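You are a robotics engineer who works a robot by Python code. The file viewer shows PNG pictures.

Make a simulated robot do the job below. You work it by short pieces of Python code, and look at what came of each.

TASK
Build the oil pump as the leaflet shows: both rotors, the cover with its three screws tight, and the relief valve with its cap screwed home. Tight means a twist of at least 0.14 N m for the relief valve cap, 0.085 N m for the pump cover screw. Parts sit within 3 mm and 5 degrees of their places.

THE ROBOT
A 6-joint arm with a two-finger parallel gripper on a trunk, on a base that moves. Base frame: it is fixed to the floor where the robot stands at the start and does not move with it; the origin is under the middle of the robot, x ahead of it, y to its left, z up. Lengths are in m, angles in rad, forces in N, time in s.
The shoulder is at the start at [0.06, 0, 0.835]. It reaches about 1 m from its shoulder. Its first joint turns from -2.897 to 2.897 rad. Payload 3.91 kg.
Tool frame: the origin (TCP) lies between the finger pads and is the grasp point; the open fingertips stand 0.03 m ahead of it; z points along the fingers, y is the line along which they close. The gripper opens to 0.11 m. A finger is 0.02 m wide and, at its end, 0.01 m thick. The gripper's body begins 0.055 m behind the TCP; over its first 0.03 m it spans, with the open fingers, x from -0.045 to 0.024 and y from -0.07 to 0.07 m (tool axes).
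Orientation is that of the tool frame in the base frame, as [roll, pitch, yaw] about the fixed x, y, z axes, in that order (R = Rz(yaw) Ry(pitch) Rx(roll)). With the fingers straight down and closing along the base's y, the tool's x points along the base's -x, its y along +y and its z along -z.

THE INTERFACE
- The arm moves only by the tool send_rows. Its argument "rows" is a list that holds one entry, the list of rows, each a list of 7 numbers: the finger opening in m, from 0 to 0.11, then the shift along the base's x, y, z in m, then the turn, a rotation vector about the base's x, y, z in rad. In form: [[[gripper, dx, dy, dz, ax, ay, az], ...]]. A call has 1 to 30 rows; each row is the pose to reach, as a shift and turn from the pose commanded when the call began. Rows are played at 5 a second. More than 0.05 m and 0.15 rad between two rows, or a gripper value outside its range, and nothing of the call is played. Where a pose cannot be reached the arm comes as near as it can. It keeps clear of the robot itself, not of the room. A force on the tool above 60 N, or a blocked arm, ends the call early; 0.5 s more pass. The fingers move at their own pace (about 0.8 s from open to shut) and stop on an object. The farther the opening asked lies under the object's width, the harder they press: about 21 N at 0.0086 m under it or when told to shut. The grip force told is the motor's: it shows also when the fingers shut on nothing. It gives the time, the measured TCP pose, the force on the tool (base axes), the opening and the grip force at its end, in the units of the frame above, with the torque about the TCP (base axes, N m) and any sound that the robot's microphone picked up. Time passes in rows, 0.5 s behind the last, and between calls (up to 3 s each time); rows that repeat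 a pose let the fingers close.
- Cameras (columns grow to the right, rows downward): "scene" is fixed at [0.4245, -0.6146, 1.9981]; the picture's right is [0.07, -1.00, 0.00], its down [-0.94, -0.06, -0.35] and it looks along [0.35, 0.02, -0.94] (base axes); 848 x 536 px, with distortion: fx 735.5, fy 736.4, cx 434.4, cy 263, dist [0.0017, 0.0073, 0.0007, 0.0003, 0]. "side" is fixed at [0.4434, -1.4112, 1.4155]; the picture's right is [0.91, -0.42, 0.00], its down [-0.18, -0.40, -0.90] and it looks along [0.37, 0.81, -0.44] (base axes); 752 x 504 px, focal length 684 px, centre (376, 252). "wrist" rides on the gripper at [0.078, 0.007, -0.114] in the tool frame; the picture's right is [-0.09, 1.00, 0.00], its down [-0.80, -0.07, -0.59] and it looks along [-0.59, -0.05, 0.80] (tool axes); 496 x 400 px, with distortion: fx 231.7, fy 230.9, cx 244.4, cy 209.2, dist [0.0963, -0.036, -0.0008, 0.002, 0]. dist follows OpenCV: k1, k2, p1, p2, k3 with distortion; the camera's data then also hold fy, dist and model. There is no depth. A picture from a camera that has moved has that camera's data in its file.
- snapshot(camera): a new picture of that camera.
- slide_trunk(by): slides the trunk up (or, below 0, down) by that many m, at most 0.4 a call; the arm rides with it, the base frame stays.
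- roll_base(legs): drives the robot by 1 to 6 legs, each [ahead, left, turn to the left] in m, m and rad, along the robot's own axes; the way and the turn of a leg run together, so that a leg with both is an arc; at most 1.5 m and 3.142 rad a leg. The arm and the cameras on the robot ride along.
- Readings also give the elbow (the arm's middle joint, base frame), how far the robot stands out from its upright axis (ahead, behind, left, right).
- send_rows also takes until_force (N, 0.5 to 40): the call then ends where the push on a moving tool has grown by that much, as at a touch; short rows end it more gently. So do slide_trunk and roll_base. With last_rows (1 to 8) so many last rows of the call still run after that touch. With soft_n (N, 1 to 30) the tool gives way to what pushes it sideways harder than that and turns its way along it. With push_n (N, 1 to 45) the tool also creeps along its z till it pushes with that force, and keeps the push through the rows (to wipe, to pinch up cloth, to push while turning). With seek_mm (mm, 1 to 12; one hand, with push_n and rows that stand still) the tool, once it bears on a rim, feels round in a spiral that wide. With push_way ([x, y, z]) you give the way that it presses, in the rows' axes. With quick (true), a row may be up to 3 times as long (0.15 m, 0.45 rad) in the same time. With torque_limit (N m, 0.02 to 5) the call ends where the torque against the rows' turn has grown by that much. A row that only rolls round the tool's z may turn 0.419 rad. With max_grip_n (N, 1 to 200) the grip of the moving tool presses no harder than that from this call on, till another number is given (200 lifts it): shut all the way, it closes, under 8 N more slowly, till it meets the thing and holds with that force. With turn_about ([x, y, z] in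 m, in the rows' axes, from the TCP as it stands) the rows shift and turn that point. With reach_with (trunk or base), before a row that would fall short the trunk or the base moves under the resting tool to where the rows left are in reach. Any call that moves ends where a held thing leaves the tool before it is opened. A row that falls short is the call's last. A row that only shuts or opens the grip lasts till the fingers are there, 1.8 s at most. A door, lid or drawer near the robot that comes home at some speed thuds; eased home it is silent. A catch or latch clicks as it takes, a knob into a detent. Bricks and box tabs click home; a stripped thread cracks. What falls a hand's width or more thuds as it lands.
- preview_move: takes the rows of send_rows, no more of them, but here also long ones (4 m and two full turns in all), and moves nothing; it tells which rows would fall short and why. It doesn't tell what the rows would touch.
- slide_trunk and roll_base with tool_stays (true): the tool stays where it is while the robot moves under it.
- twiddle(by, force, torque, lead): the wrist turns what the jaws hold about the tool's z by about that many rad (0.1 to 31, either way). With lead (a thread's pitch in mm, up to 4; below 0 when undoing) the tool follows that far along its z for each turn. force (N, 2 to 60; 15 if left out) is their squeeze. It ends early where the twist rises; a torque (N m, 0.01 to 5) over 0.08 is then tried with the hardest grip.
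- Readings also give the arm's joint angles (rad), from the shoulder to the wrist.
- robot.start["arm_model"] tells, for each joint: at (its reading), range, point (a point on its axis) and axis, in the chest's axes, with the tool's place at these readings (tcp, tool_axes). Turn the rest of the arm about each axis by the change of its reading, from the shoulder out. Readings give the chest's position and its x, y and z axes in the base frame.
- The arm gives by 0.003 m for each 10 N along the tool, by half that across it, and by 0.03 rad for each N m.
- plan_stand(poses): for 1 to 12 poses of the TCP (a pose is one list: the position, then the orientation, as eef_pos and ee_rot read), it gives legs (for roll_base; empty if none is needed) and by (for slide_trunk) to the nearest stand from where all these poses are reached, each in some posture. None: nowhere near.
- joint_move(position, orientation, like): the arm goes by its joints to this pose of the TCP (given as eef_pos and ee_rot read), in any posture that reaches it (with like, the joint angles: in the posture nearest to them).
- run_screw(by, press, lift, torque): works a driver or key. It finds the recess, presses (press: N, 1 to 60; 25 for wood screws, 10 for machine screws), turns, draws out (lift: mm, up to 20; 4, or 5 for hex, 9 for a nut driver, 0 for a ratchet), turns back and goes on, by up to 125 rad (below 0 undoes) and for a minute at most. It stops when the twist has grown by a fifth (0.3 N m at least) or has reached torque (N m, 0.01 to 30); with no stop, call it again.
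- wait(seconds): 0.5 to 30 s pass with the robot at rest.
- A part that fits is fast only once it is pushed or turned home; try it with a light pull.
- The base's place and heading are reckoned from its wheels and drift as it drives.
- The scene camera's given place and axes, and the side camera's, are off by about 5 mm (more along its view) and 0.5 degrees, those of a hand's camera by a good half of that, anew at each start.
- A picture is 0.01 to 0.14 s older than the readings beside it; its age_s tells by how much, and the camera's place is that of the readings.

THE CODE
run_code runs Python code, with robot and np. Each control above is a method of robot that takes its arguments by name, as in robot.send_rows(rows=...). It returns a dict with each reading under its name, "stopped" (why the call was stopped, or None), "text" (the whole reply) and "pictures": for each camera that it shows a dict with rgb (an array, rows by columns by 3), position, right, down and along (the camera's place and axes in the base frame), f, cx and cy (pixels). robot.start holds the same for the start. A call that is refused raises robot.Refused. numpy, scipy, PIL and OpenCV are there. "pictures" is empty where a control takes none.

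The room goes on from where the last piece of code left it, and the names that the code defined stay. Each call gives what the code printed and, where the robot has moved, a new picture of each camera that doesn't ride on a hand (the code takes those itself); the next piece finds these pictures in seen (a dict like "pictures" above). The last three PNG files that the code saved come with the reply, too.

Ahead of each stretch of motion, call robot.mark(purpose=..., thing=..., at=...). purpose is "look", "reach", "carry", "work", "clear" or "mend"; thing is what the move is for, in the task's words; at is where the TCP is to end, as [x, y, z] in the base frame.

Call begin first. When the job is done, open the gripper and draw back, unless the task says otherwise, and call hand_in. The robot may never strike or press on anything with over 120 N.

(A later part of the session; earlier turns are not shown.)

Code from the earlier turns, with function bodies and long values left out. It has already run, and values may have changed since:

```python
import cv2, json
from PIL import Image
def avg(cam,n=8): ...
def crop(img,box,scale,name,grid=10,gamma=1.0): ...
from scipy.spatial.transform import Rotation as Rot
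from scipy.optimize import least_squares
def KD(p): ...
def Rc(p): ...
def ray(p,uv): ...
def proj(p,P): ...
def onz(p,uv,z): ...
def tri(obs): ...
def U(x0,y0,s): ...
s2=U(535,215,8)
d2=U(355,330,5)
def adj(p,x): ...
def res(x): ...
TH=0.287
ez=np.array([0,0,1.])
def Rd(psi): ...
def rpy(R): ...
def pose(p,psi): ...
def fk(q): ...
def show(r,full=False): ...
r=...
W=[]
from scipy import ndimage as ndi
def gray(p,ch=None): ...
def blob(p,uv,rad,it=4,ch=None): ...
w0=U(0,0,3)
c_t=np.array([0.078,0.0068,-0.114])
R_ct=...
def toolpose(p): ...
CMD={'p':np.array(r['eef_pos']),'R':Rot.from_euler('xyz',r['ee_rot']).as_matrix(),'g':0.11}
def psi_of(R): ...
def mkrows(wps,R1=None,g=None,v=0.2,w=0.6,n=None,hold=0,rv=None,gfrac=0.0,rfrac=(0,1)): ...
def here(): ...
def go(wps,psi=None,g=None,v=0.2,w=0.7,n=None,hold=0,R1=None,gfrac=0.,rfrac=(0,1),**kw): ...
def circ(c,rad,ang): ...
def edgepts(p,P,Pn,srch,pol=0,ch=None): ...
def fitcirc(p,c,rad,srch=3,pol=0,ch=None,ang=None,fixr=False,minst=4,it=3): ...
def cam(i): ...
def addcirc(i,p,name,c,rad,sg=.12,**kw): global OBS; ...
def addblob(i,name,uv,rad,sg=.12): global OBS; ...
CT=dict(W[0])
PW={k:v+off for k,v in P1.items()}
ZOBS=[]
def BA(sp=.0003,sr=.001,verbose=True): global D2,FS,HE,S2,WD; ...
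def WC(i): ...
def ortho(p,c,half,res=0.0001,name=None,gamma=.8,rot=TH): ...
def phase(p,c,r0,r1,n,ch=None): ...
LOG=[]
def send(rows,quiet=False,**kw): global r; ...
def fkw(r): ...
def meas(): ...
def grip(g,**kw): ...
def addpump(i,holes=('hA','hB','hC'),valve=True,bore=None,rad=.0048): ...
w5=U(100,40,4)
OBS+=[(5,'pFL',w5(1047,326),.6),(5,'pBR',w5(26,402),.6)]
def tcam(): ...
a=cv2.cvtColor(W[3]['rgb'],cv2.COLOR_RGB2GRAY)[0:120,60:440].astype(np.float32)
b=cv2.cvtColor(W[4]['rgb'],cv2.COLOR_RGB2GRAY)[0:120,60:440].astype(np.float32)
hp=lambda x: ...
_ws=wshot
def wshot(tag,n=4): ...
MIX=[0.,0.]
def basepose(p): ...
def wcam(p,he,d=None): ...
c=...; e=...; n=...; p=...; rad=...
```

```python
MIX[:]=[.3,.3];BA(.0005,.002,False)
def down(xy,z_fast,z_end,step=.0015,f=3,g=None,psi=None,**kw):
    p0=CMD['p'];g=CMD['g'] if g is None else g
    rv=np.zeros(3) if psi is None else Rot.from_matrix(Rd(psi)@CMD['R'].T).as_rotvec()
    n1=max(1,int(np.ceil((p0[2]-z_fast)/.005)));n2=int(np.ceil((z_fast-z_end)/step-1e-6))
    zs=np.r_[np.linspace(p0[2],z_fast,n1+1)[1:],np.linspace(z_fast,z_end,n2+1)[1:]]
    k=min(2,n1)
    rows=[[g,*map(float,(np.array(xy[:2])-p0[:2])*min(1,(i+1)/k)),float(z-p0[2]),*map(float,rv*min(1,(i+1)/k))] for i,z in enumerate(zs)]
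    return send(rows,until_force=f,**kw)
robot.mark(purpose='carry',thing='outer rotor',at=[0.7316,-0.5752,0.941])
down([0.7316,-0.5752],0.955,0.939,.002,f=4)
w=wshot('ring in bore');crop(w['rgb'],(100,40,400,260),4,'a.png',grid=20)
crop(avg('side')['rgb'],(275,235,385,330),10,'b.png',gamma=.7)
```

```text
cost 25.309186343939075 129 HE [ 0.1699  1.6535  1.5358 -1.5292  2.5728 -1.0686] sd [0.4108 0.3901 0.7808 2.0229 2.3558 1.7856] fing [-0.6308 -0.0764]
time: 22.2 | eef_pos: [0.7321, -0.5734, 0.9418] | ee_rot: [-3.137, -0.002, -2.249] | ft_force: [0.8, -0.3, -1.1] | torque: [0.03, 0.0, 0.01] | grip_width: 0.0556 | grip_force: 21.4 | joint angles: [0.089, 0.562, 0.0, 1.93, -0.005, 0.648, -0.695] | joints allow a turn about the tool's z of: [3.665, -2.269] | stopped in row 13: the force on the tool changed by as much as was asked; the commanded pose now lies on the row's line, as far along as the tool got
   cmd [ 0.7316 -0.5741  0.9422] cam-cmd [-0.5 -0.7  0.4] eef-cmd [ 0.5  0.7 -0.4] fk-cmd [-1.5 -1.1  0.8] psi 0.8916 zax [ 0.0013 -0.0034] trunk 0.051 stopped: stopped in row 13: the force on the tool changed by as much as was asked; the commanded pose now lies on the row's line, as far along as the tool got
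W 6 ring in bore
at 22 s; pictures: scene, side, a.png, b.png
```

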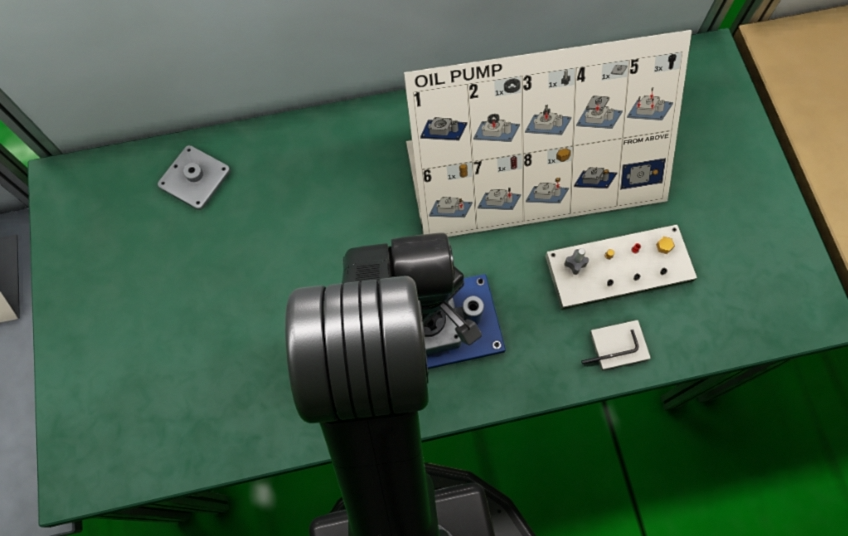

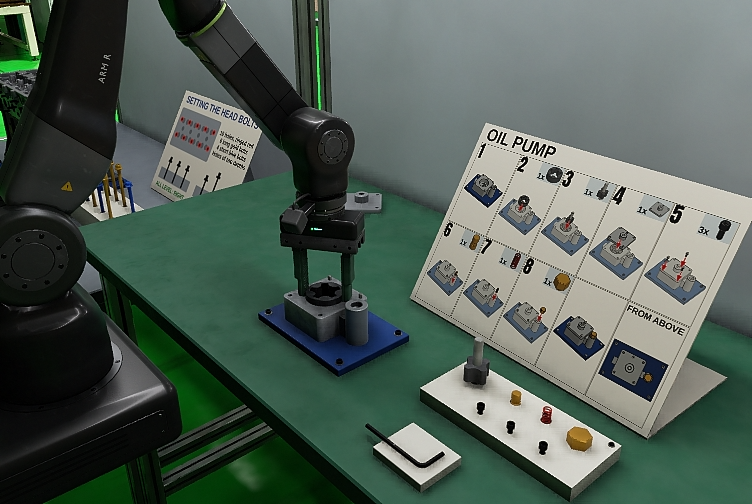

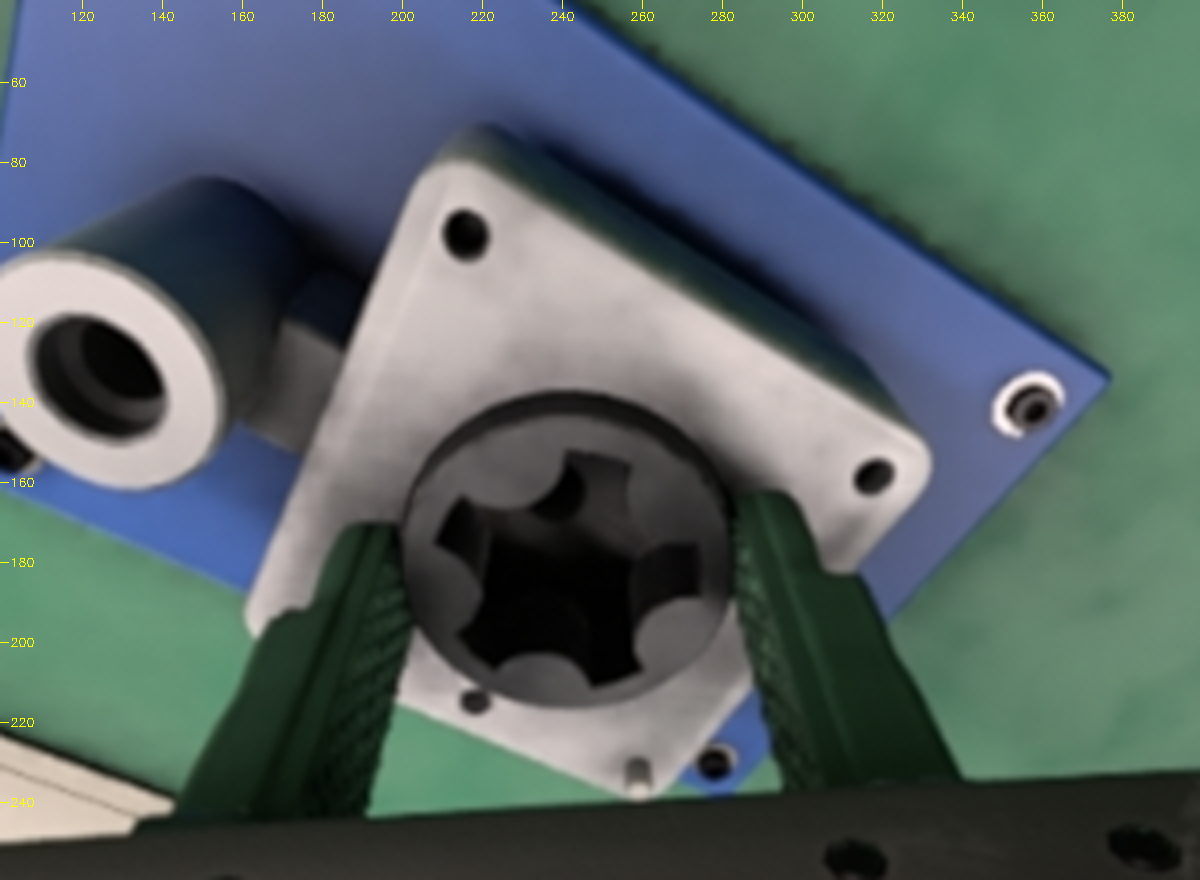

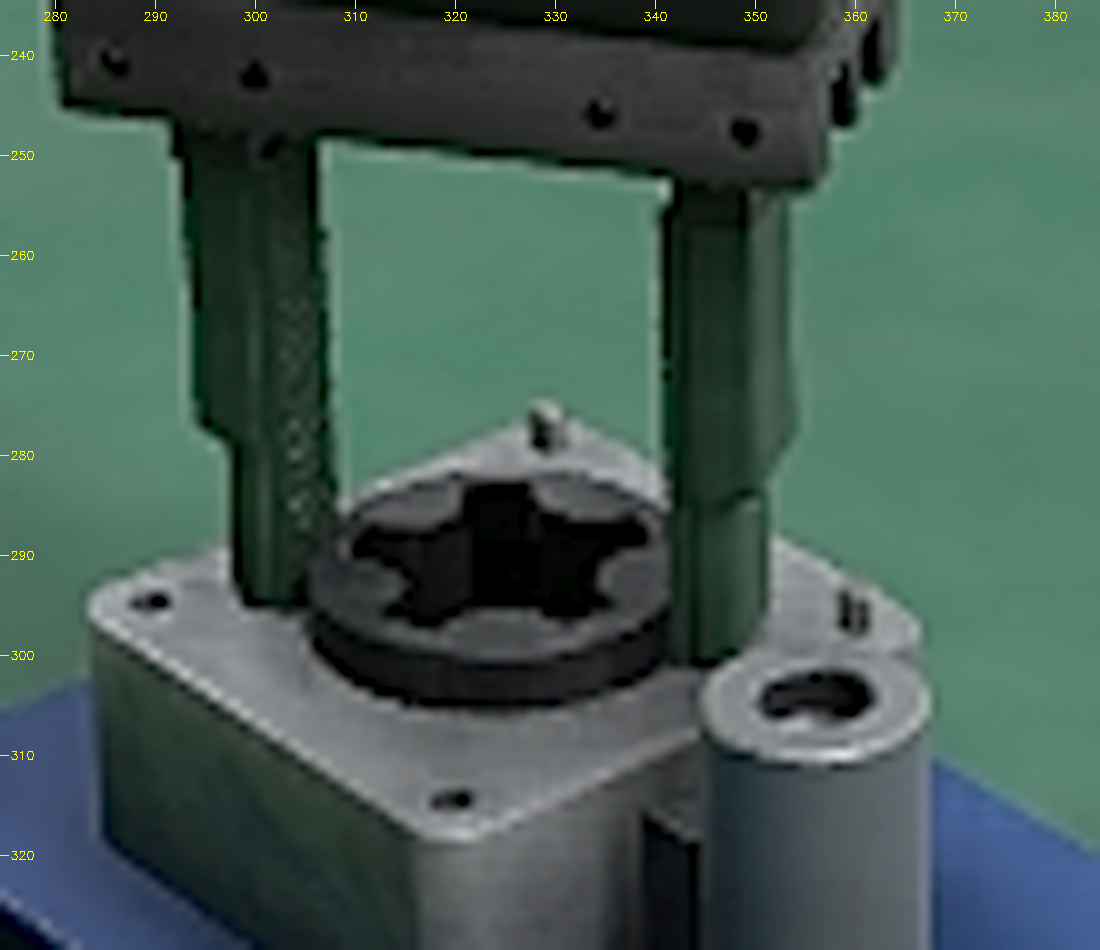

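```python
CMD['p']=np.array([0.7316,-0.5752,0.9422]);CMD['R']=Rd(.898)
import re
def send(rows,quiet=False,**kw):
    global r
    p0=CMD['p'].copy();R0=CMD['R'].copy()
    r=robot.send_rows(rows=[rows],**kw)
    l=rows[-1];p,R=here();comp=any(k in kw for k in('push_n','soft_n'));free=not(r['stopped'] or comp)
    if free:
        CMD['p']=p0+np.array(l[1:4]);CMD['R']=Rot.from_rotvec(l[4:7]).as_matrix()@R0
    elif not comp and "row's line" in r['text']:
        m,Rm=meas();A=np.r_[[np.zeros(6)],np.array(rows)[:,1:]];t=np.linspace(0,len(rows),len(rows)*50+1)
        B=np.array([np.interp(t,np.arange(len(A)),A[:,k]) for k in range(6)]).T
        e=np.linalg.norm(B[:,:3]+p0-m,axis=1)**2+(.05*(Rot.from_rotvec(B[:,3:])*Rot.from_matrix(R0@Rm.T)).magnitude())**2
        b=B[e.argmin()];CMD['p']=p0+b[:3];CMD['R']=Rot.from_rotvec(b[3:]).as_matrix()@R0
    else:
        CMD['p'],Rm=meas()
        CMD['R']=Rot.from_rotvec(l[4:7]).as_matrix()@R0 if (not r['stopped'] or not np.any(l[4:7])) and 'soft_n' not in kw else Rm
    CMD['g']=l[0]
    if not quiet: rep()
    return r
def rep():
    p,R=here()
    show(r);print('   cmd',CMD['p'],'cam-cmd',np.round((p-CMD['p'])*1e3,1),'eef-cmd',np.round((r['eef_pos']-CMD['p'])*1e3,1),'psi %.4f'%psi_of(R),'zax',R[:2,2],'trunk',r['trunk travel left (down, up)'][1])
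addpump(6);addblob(6,'dLb',w5(637,765),4);OBS=[o for o in OBS if o[1]!='dLb']
ZOBS.append(('bore',.9113,.0008))
robot.mark(purpose='clear',thing='outer rotor',at=[0.7316,-0.5752,0.985])
send([[.064,0,0,.0007,0,0,0]],quiet=True)
go([0.7316,-0.5752,0.99],psi=.7,g=.064,v=.12,rfrac=(.4,1))
w=wshot('ring seated');crop(w['rgb'],(100,40,400,260),4,'a.png',grid=20)
crop(avg('side')['rgb'],(275,235,385,330),10,'b.png',gamma=.7)
addpump(7,bore=np.linspace(0,6.28,90));BA(.0005,.002)
```

```text
6 valve [ 0.7533 -0.6432  0.9273] r 8.66 e 0.11 90
time: 24.3 | eef_pos: [0.7312, -0.5751, 0.9907] | ee_rot: [-3.139, -0.002, -2.44] | ft_force: [-0.2, -1.0, 0.6] | torque: [0.01, 0.0, -0.01] | grip_width: 0.0636 | grip_force: 0.0 | joint angles: [0.091, 0.45, 0.0, 1.89, -0.005, 0.801, -0.508] | joints allow a turn about the tool's z of: [3.491, -2.443]
   cmd [ 0.7316 -0.5752  0.99  ] cam-cmd [0.5 0.1 2.4] eef-cmd [-0.4  0.1  0.7] psi 0.7025 zax [ 0.0002 -0.0027] trunk 0.051
W 7 ring seated
7 valve [ 0.7525 -0.6437  0.9273] r 8.37 e 0.08 90
7 bore [ 0.7317 -0.5746  0.9098] r 28.77 e 0.08 90
cost 215.69981273238338 148 HE [ 0.5276  1.8323  1.0398 -0.6179  0.6188 -0.7963] sd [0.3978 0.3832 0.6884 1.9649 2.2612 1.7324] fing [-0.6112 -0.5777]
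 view 0 [ 0.01  0.25 -0.16  0.28  1.44  0.59]
 view 1 [ 0.04  0.35 -0.37  0.19  1.1   0.4 ]
 view 2 [-0.13  0.05 -0.03  0.05  0.13 -0.  ]
 view 3 [ 0.03  0.05  0.03  0.02 -0.01 -0.  ]
 view 5 [ 0.23 -0.04  0.32  0.31  0.03 -1.42]
 view 6 [-0.23 -0.71  0.09  1.3  -3.04 -0.98]
 view 7 [ 0.07 -0.08  0.38 -0.54  0.48  0.56]
  bore [ 0.7317 -0.5748  0.9106] [0.35 0.32 0.69] []
  c1 [ 0.9509 -0.102   0.8691] [1.15 1.41 1.56] []
  c2 [ 1.0174 -0.1341  0.8694] [1.25 1.37 1.57] []
  c3 [ 0.9854 -0.2011  0.8693] [1.11 1.16 1.5 ] []
  c4 [ 0.9189 -0.1689  0.8691] [1.   1.2  1.49] []
  cap [ 0.8929 -0.9525  0.8908] [1.09 1.   1.08] []
  cboss [ 0.9712 -0.1534  0.8849] [1.26 1.43 1.71] []
  dL [ 0.7562 -0.5288  0.9177] [0.53 0.59 0.94] []
  dR [ 0.7774 -0.5995  0.917 ] [0.57 0.56 0.92] []
  hA [ 0.6857 -0.55    0.9107] [0.31 0.36 0.72] []
  hB [ 0.707  -0.6209  0.9105] [0.35 0.32 0.71] []
  hC [ 0.7681 -0.5638  0.9104] [0.4  0.33 0.73] [(6, [-3.4, 10.7])]
  pilot [ 0.7331 -0.5781  0.8875] [0.61 0.42 1.97] []
  plunger [ 0.8708 -0.862   0.8918] [0.95 0.83 1.03] []
  ring [ 0.845  -0.3179  0.8798] [0.59 0.6  1.2 ] []
  s1 [ 0.8201 -0.8618  0.8909] [0.87 0.8  1.01] []
  s2 [ 0.8333 -0.9047  0.8906] [0.94 0.88 1.04] []
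  s3 [ 0.8463 -0.948   0.8904] [1.03 0.97 1.07] []
  shaft [ 0.8491 -0.8062  0.9412] [0.84 0.69 0.95] []
  spring [ 0.8837 -0.9052  0.8948] [1.02 0.9  1.05] []
  valve [ 0.7527 -0.6439  0.9282] [0.41 0.32 0.71] []
at 24 s; pictures: scene, side, a.png, b.png
```

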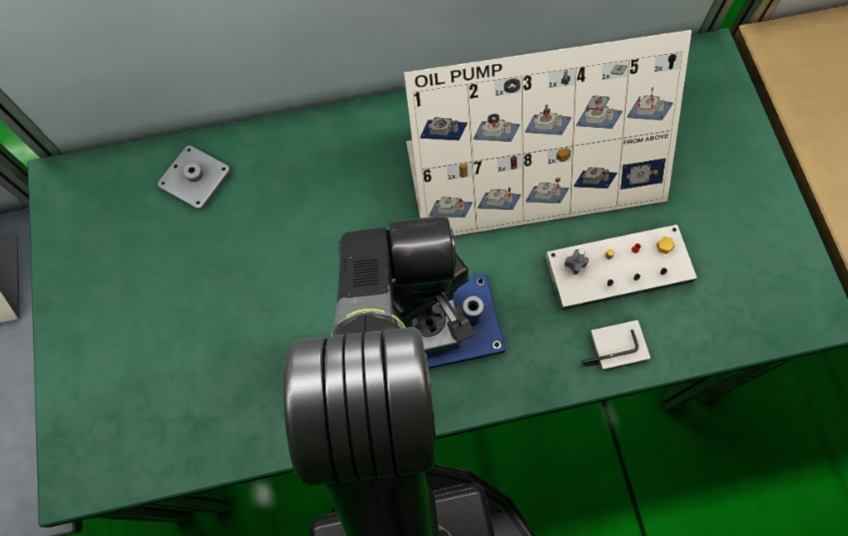

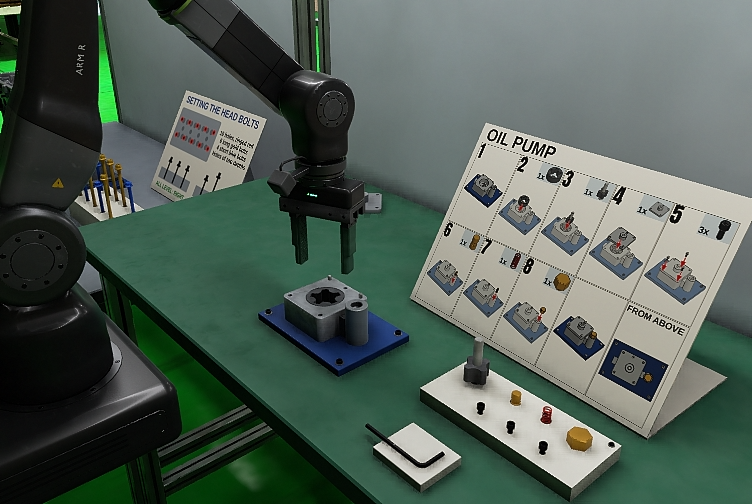

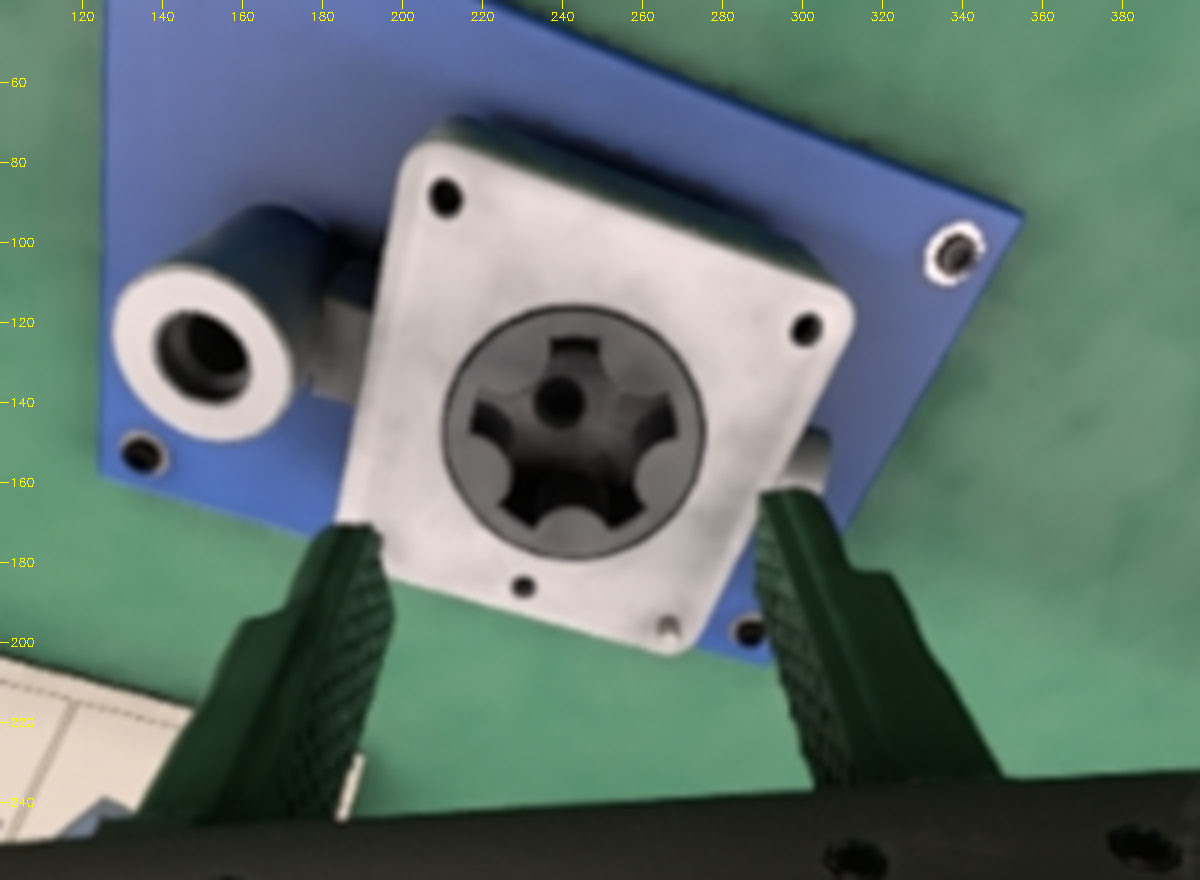

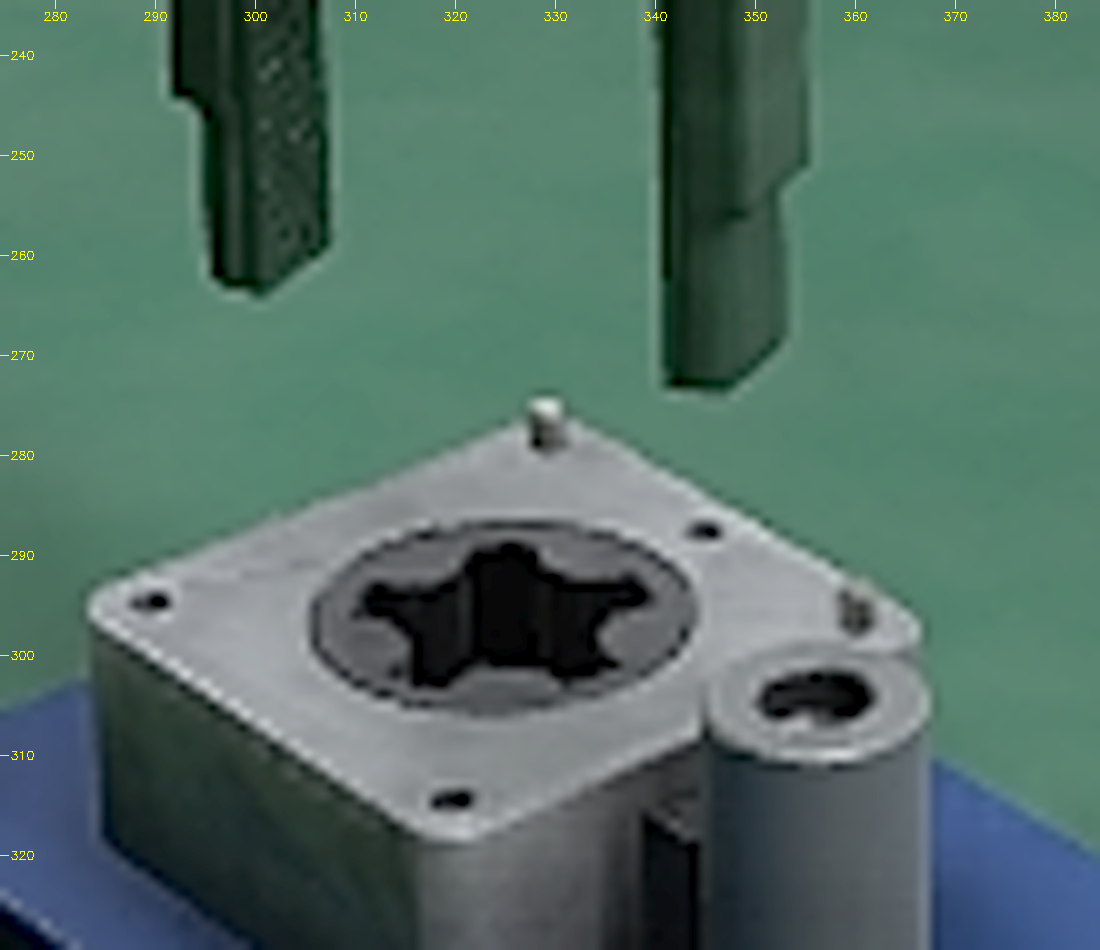

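```python
OBS=[o for o in OBS if not(o[0]==6 and o[1]=='hC')]+[(6,'hC',w5(475.5,702),.3)]
addblob(7,'pilot',w5(560,402),9,.25)
BA(.0005,.002,False)
for k in('bore','pilot','hA','hB','hC','dL','dR','valve'): print(k,PW[k])
d=PW['hA']-PW['hB'];TH=float(np.arctan2(d[1],d[0])-np.pi/2);print('TH',TH,np.linalg.norm(d))
eu=np.array([np.cos(TH),np.sin(TH),0]);ev=np.array([-np.sin(TH),np.cos(TH),0])
for k in('pilot','hA','hB','hC','dL','dR','valve'): print(k,np.round(np.array([eu,ev,ez])@(PW[k]-PW['bore'])*1e3,2))
ims=[ortho(WC(7),PW['bore']-[0,0,.0005],.032)]
zl=.9015
ims.append(ortho(S2,np.r_[PW['shaft'][:2],zl],.032))
Image.fromarray(np.hstack(ims)).save('a.png')
print('ring',phase(WC(7),PW['bore'],.0205,.022,5))
for nm,a,b in [('L',s2(250,357),d2(565,135)),('R',s2(431,356),d2(650,200)),('F',s2(340,440),d2(555,193))]:
    print(nm,tri([(S2,a),(D2,b)]))
```

```text
cost 29.44654900323198 150 HE [ 0.3533  1.6283  1.0827 -1.7345  1.737  -1.1199] sd [0.3905 0.3795 0.6684 1.9452 2.2046 1.7273] fing [-0.6184 -0.4685]
bore [ 0.7316 -0.5748  0.9108]
pilot [ 0.7329 -0.5781  0.888 ]
hA [ 0.6857 -0.5501  0.9108]
hB [ 0.7069 -0.6208  0.9107]
hC [ 0.7681 -0.5639  0.9108]
dL [ 0.7561 -0.5288  0.9179]
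dR [ 0.7773 -0.5995  0.9172]
valve [ 0.7526 -0.6438  0.9282]
TH 0.2917638826451483 0.07386363828973752
pilot [  0.25  -3.53 -22.73]
hA [-36.9   36.86   0.07]
hB [-36.9  -37.    -0.11]
hC [38.05 -0.02 -0.01]
dL [36.67 36.98  7.13]
dR [ 36.65 -36.84   6.39]
valve [  0.25 -72.18  17.43]
ring (np.float64(0.6138357710164319), np.float64(23.380791728979734))
L (array([ 0.847 , -0.7878,  0.9045]), [array([-0.1,  0.4]), array([ 0.4, -0.2])])
R (array([ 0.8493, -0.8235,  0.9067]), [array([-0.1,  0.2]), array([ 0.2, -0.1])])
F (array([ 0.8321, -0.8064,  0.9027]), [array([ 0. , -0.1]), array([-0.1,  0. ])])
at 24 s; pictures: a.png
```

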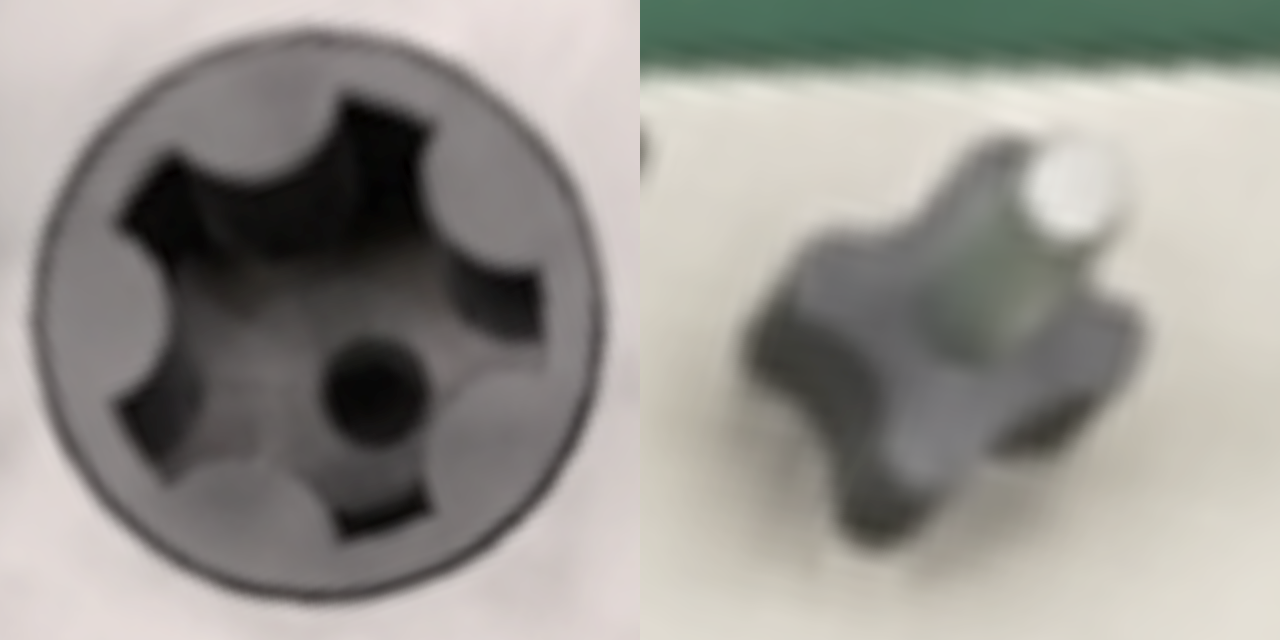

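```python
robot.mark(purpose='reach',thing='inner rotor',at=[0.849,-0.8062,0.948])
go([[0.79,-0.69,1.005],[0.849,-0.8062,0.992]],psi=0.0,g=.04,v=.22)
w=wshot('over inner');crop(w['rgb'],(0,0,496,260),3,'a.png',grid=20)
crop(w['rgb'],(190,100,300,200),10,'b.png',grid=10)
```

```text
time: 26.3 | eef_pos: [0.848, -0.805, 0.9914] | ee_rot: [-3.141, -0.001, -3.141] | ft_force: [0.3, -0.4, 0.0] | torque: [0.0, 0.0, -0.01] | grip_width: 0.0399 | grip_force: 0.1 | joint angles: [0.592, 0.733, 0.0, 1.384, -0.002, 1.023, -0.311] | joints allow a turn about the tool's z of: [3.316, -2.618]
   cmd [ 0.849  -0.8062  0.992 ] cam-cmd [-0.2 -0.2 -0.1] eef-cmd [-1.   1.2 -0.6] psi 0.0012 zax [ 0.0007 -0.0016] trunk 0.051
W 8 over inner
at 26 s; pictures: scene, side, a.png, b.png
```

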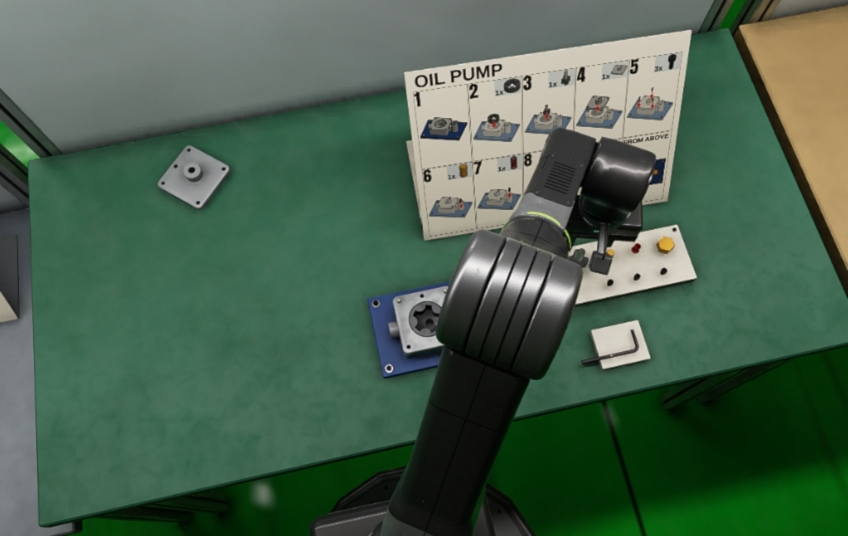

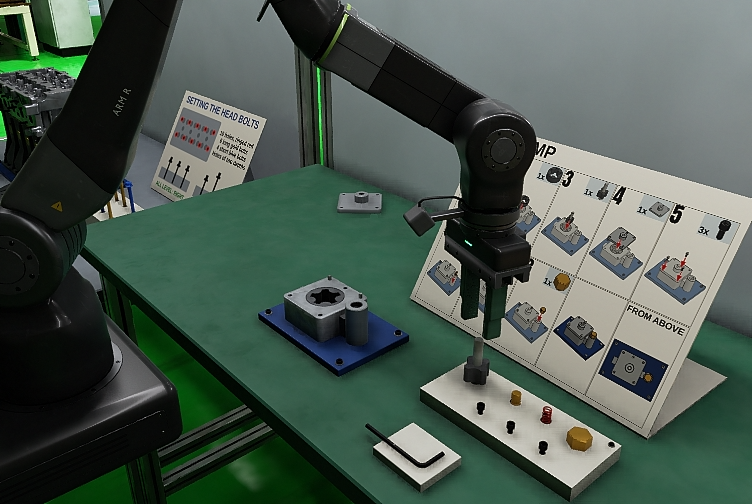

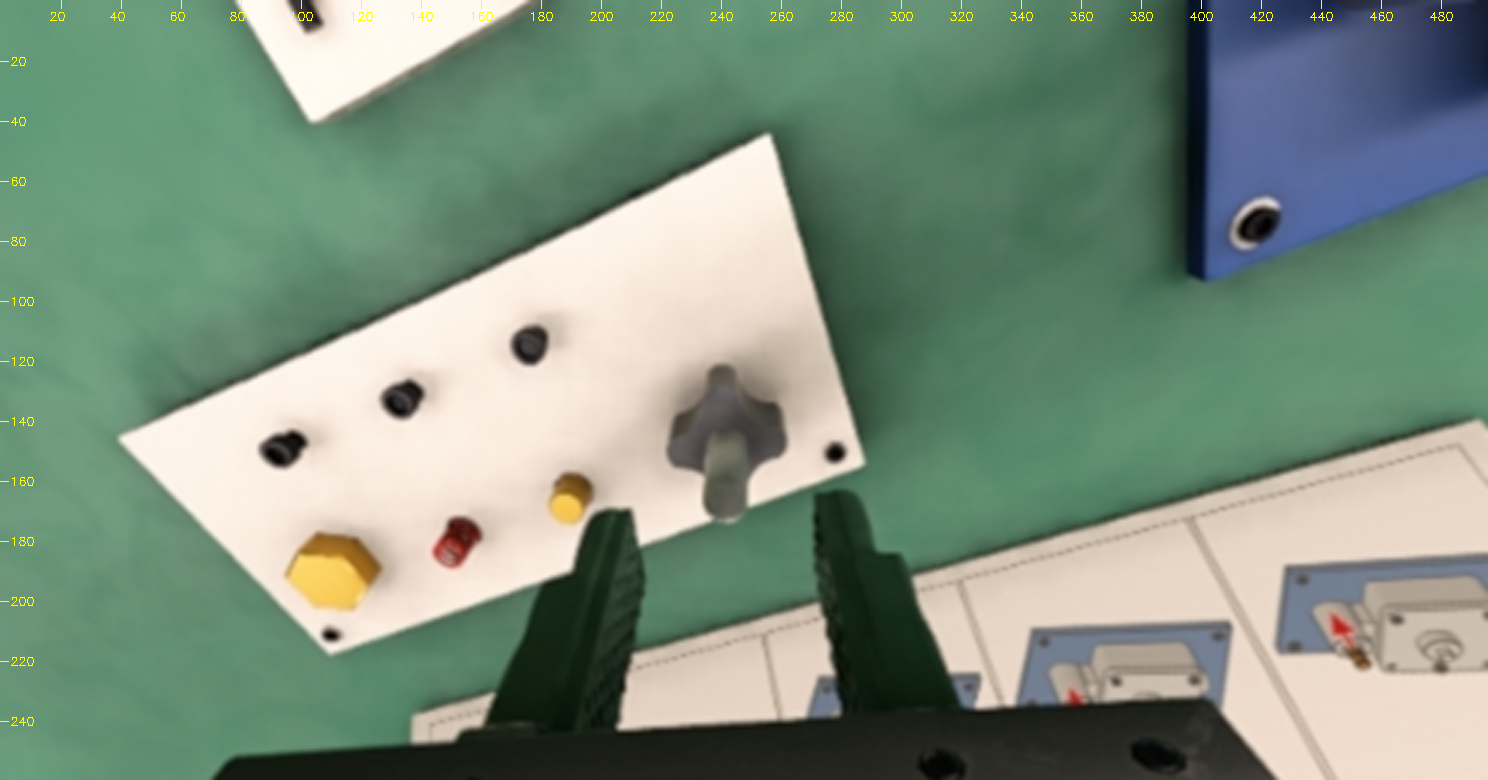

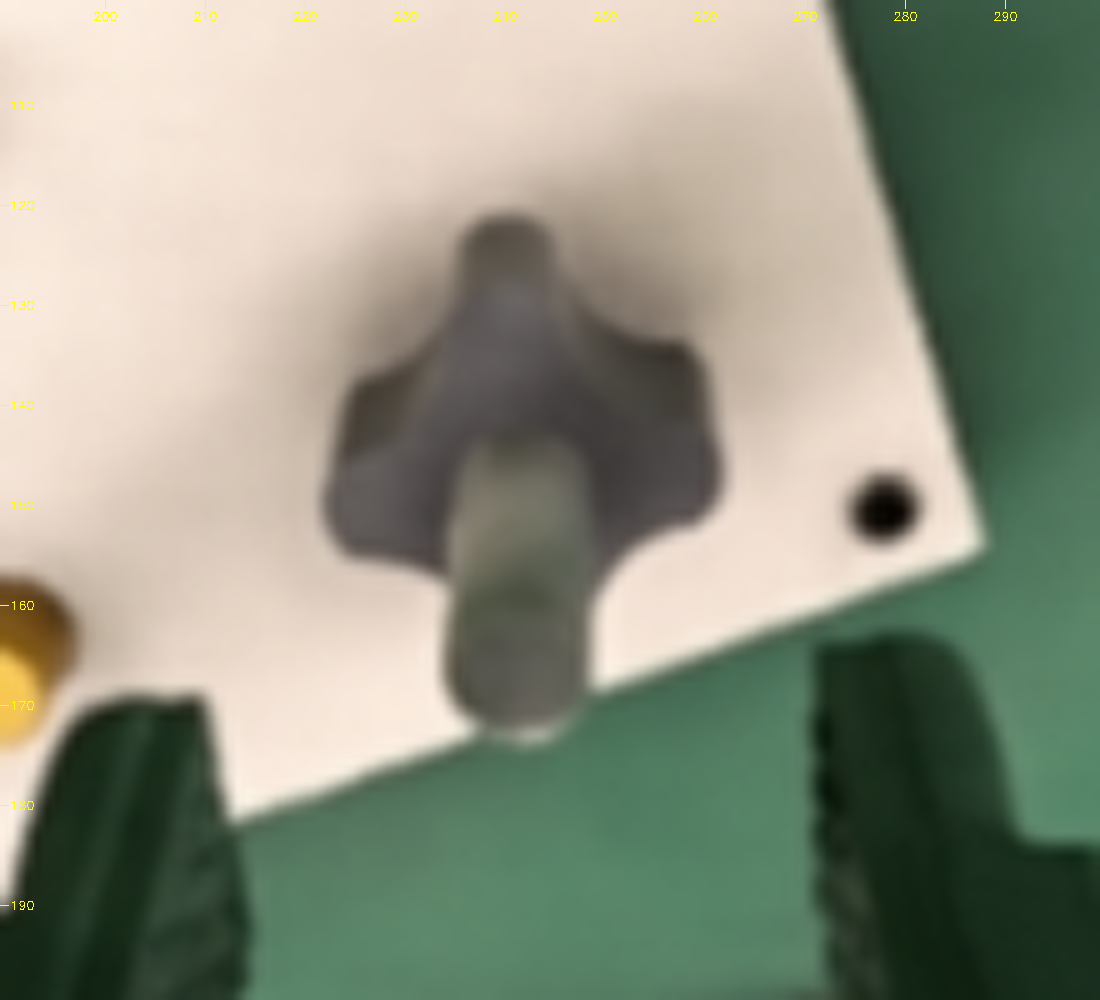

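```python
w8=U(190,100,10)
addblob(8,'tbolt2',w8(884,508),6,.2);addblob(8,'tbolt',w0(331,635),4.5,.2)
for k,v in {'tFL':(771,131),'tFR':(117,438),'tBR':(330,656),'kBR':(312,124),'pBR':(1207,281),'s1':(530,346),'s2':(399,402),'s3':(279,452),'plunger':(567,505),'cap':(328,579)}.items(): OBS.append((8,k,w0(*v),.5))
OBS.append((8,'shaft',w8(518,668),.4))
BA(.0005,.002)
def contour(p,box,thr,ch=None,up=8,step=4):
    x0,y0,x1,y1=box;g=gray(p,ch)[y0:y1,x0:x1].astype(np.float32)
    G=cv2.resize(g,None,fx=up,fy=up,interpolation=cv2.INTER_CUBIC)
    gx=ndi.gaussian_filter(G,up*.45,order=(0,1))*up;gy=ndi.gaussian_filter(G,up*.45,order=(1,0))*up
    E=cv2.Canny((gx*50).astype(np.int16),(gy*50).astype(np.int16),thr*35,thr*50,L2gradient=True)
    yy,xx=np.nonzero(E);pts=np.c_[x0+(xx+.5)/up-.5,y0+(yy+.5)/up-.5]
    return pts[np.random.RandomState(0).permutation(len(pts))[:len(pts)//step]]
def sil(p,uv,sdf,c,R,half=.06,n=241):
    d=ray(p,uv);o=np.array(p['position']);t0=d@(c-o)
    T=t0[:,None]+np.linspace(-half,half,n)[None]
    X=(o+d[:,None]*T[...,None]-c)@R;v=sdf(X);j=v.argmin(1)
    T=T[np.arange(len(j)),j][:,None]+np.linspace(-1,1,21)[None]*2*half/(n-1)
    return sdf((o+d[:,None]*T[...,None]-c)@R).min(1)
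def ext(d2,z,z0,z1):
    dz=np.maximum(z0-z,z-z1);return np.minimum(np.maximum(d2,dz),0)+np.hypot(np.maximum(d2,0),np.maximum(dz,0))
def cyl(X,rad,z0,z1): return ext(np.hypot(X[...,0],X[...,1])-rad,X[...,2],z0,z1)
def rotor_sdf(s):
    r0,a,b,h,rs,L,Lb=s
    def f(X):
        th=np.arctan2(X[...,1],X[...,0]);rr=np.hypot(X[...,0],X[...,1]);R_=r0+a*np.cos(4*th)+b*np.cos(8*th);dR=-4*a*np.sin(4*th)-8*b*np.sin(8*th)
        return np.minimum(ext((rr-R_)/np.sqrt(1+(dR/R_)**2),X[...,2],-h,0),cyl(X,rs,-h-Lb,L))
    return f
def RR(tx,ty,ps): return Rot.from_rotvec([-ty,tx,0]).as_matrix()@Rot.from_euler('z',ps).as_matrix()
def over(p,box,sc,pts,e,tol=.0005,gamma=.8):
    im=crop(p['rgb'],box,sc,None,grid=0,gamma=gamma)
    for q,v in zip(pts,e): cv2.circle(im,(int((q[0]-box[0]+.5)*sc),int((q[1]-box[1]+.5)*sc)),1,(0,255,0) if abs(v)<tol else ((255,0,0) if v>0 else (0,0,255)),-1)
    return im
def hcat(ims,name):
    H=max(i.shape[0] for i in ims);Image.fromarray(np.hstack([np.pad(i,((0,H-i.shape[0]),(0,4),(0,0))) for i in ims])).save(name)
V=[(WC(8),(215,115,268,180)),(S2,(558,245,592,278)),(D2,(458,333,494,388))]
E=[contour(p,b,22) for p,b in V]
def f(x,parts=False):
    e=[sil(p,uv,rotor_sdf(np.r_[x[6:12],.015]),x[:3],RR(*x[3:6]),n=121) for (p,b),uv in zip(V,E)]
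    return e if parts else np.concatenate(e)
x=np.r_[.8485,-.806,.905,0,0,.03,.0148,.0033,.0003,.02,.0055,.036]
for fs in(.001,.0003): x=least_squares(f,x,loss='cauchy',f_scale=fs,x_scale=np.r_[[1e-3]*3,[.03]*3,[1e-3]*6],diff_step=None).x
print(x);XR=x.copy()
hcat([over(p,b,10,uv,e) for (p,b),uv,e in zip(V,E,f(x,True))],'a.png')
```

```text
cost 37.905524255976175 176 HE [ 0.2519  1.6511  0.9701 -1.342   2.6456 -1.5125] sd [0.3773 0.3577 0.6494 1.7768 2.0921 1.5078] fing [-0.6175 -0.4816]
 view 0 [ 0.06  0.14  0.03  0.43 -0.33  0.16]
 view 1 [ 0.1   0.38 -0.27  0.04  0.08  0.2 ]
 view 2 [-0.12  0.02 -0.03  0.02  0.12 -0.  ]
 view 3 [ 0.02  0.03  0.02  0.01 -0.01 -0.  ]
 view 5 [ 0.24 -0.03  0.35  0.51 -0.3  -1.43]
 view 6 [-0.21 -0.69 -0.12  0.37  0.04 -0.32]
 view 7 [ 0.09 -0.09  0.49 -0.44 -0.44  0.23]
 view 8 [-0.15  0.12 -0.21  0.27  1.86  0.59]
  bore [ 0.7317 -0.5748  0.9107] [0.32 0.31 0.66] []
  c1 [ 0.9506 -0.1024  0.8697] [1.06 1.35 1.48] []
  c2 [ 1.017  -0.1345  0.8699] [1.16 1.3  1.49] []
  c3 [ 0.985  -0.2014  0.8699] [1.02 1.1  1.42] []
  c4 [ 0.9186 -0.1693  0.8696] [0.93 1.15 1.41] []
  cap [ 0.8929 -0.9525  0.8906] [0.8  0.74 0.92] []
  cboss [ 0.9708 -0.1538  0.8854] [1.18 1.37 1.65] []
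  dL [ 0.7561 -0.5289  0.9179] [0.51 0.58 0.91] []
  dR [ 0.7774 -0.5996  0.9171] [0.53 0.55 0.89] []
  hA [ 0.6857 -0.5502  0.9108] [0.29 0.34 0.68] []
  hB [ 0.707  -0.6209  0.9106] [0.31 0.29 0.68] []
  hC [ 0.7681 -0.5639  0.9107] [0.36 0.32 0.69] []
  pilot [ 0.7329 -0.5782  0.888 ] [0.56 0.4  1.76] []
  plunger [ 0.8706 -0.862   0.8917] [0.73 0.59 0.92] [(8, [0.0, 0.7])]
  ring [ 0.8448 -0.3181  0.8802] [0.56 0.58 1.15] []
  s1 [ 0.8203 -0.8614  0.8905] [0.63 0.57 0.9 ] [(8, [-0.4, 0.2])]
  s2 [ 0.8334 -0.9045  0.8904] [0.68 0.63 0.89] []
  s3 [ 0.8466 -0.9477  0.8899] [0.74 0.71 0.9 ] []
  shaft [ 0.8489 -0.8063  0.9412] [0.62 0.46 0.88] []
  spring [ 0.8838 -0.9052  0.8947] [0.81 0.71 0.97] []
  valve [ 0.7527 -0.6439  0.9282] [0.34 0.28 0.67] []
[ 0.849  -0.8063  0.9055  0.0053 -0.0015  0.0286  0.0142  0.0036  0.0003  0.0212  0.0058  0.0397]
at 26 s; pictures: a.png
```

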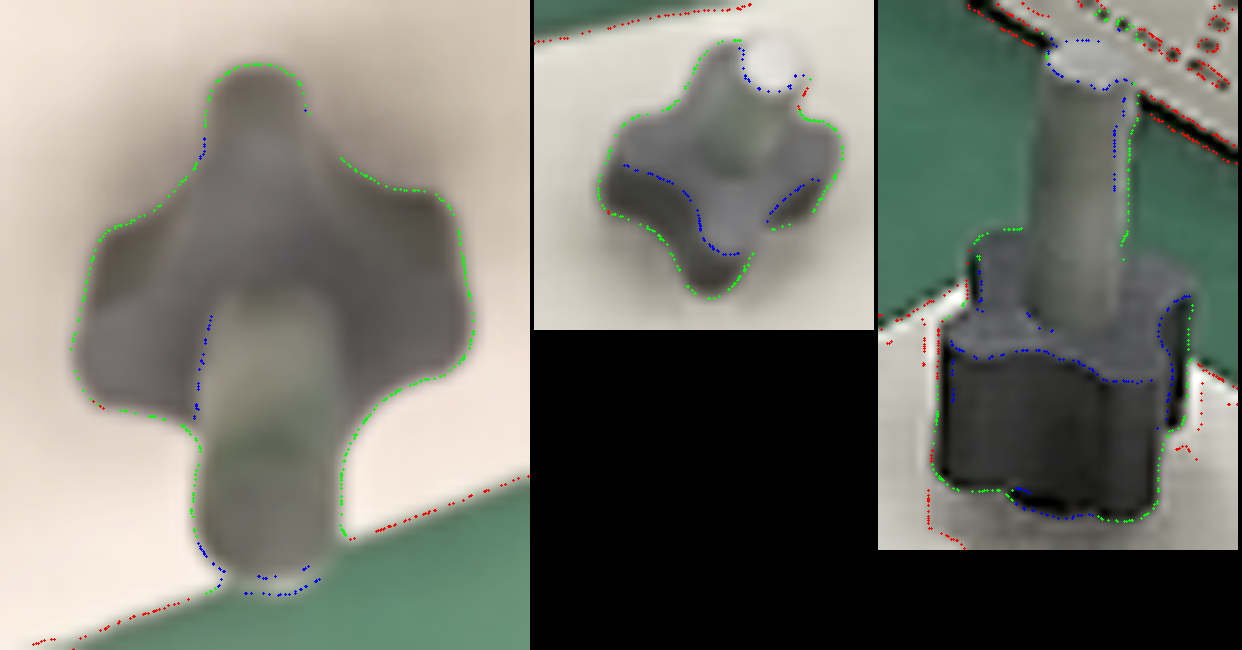

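```python
go([0.8492,-0.8064,0.948],psi=0.0,g=.026,v=.09)
w=wshot('inner pre')
grip(0.0)
w=wshot('inner gripped')
robot.mark(purpose='carry',thing='inner rotor',at=[0.7327,-0.5782,0.953])
if .008<r['grip_width']<.015:
    go([[0.8492,-0.8064,0.985],[0.84,-0.79,1.025],[0.79,-0.69,1.035],[0.742,-0.596,1.03],[0.7327,-0.5782,1.005]],psi=.273,v=.17,rfrac=(.15,.9))
    w=wshot('inner over');crop(w['rgb'],(140,60,350,250),5,'a.png',grid=20)
    Dn=avg('side');crop(Dn['rgb'],(275,225,385,330),10,'b.png',gamma=.7)
```

```text
time: 28.2 | eef_pos: [0.8484, -0.8053, 0.9476] | ee_rot: [-3.141, -0.001, -3.141] | ft_force: [-0.6, 0.2, -0.1] | torque: [0.02, -0.01, 0.01] | grip_width: 0.0255 | grip_force: 0.0 | joint angles: [0.592, 0.803, 0.0, 1.408, -0.002, 0.929, -0.311] | joints allow a turn about the tool's z of: [3.316, -2.618]
   cmd [ 0.8492 -0.8064  0.948 ] cam-cmd [-0.6  0.  -0. ] eef-cmd [-0.8  1.1 -0.4] psi 0.0013 zax [-0.0014  0.0001] trunk 0.051
W 9 inner pre
time: 29.0 | eef_pos: [0.8488, -0.8052, 0.9475] | ee_rot: [3.141, -0.002, -3.141] | ft_force: [-0.9, 0.2, -0.4] | mean force: [0.23, 0.39, 0.06] | torque: [-0.01, 0.0, 0.0] | grip_width: 0.0113 | grip_force: 21.1 | joint angles: [0.592, 0.805, 0.0, 1.407, -0.002, 0.932, -0.311] | joints allow a turn about the tool's z of: [3.316, -2.618]
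   cmd [ 0.8492 -0.8064  0.948 ] cam-cmd [-0.3  0.1 -0.1] eef-cmd [-0.4  1.2 -0.5] psi 0.0012 zax [-0.003   0.0012] trunk 0.051
W 10 inner gripped
time: 32.6 | eef_pos: [0.7334, -0.5778, 1.0028] | ee_rot: [-3.137, 0.001, -2.873] | ft_force: [0.2, -0.5, -1.5] | torque: [-0.03, -0.01, 0.02] | grip_width: 0.0113 | grip_force: 21.0 | joint angles: [0.099, 0.426, 0.0, 1.876, -0.003, 0.84, -0.082] | joints allow a turn about the tool's z of: [2.967, -2.793]
   cmd [ 0.7327 -0.5782  1.005 ] cam-cmd [ 0.   0.5 -1.2] eef-cmd [ 0.7  0.4 -2.2] psi 0.2680 zax [ 0.001  -0.0024] trunk 0.051
W 11 inner over
at 33 s; pictures: scene, side, a.png, b.png
```

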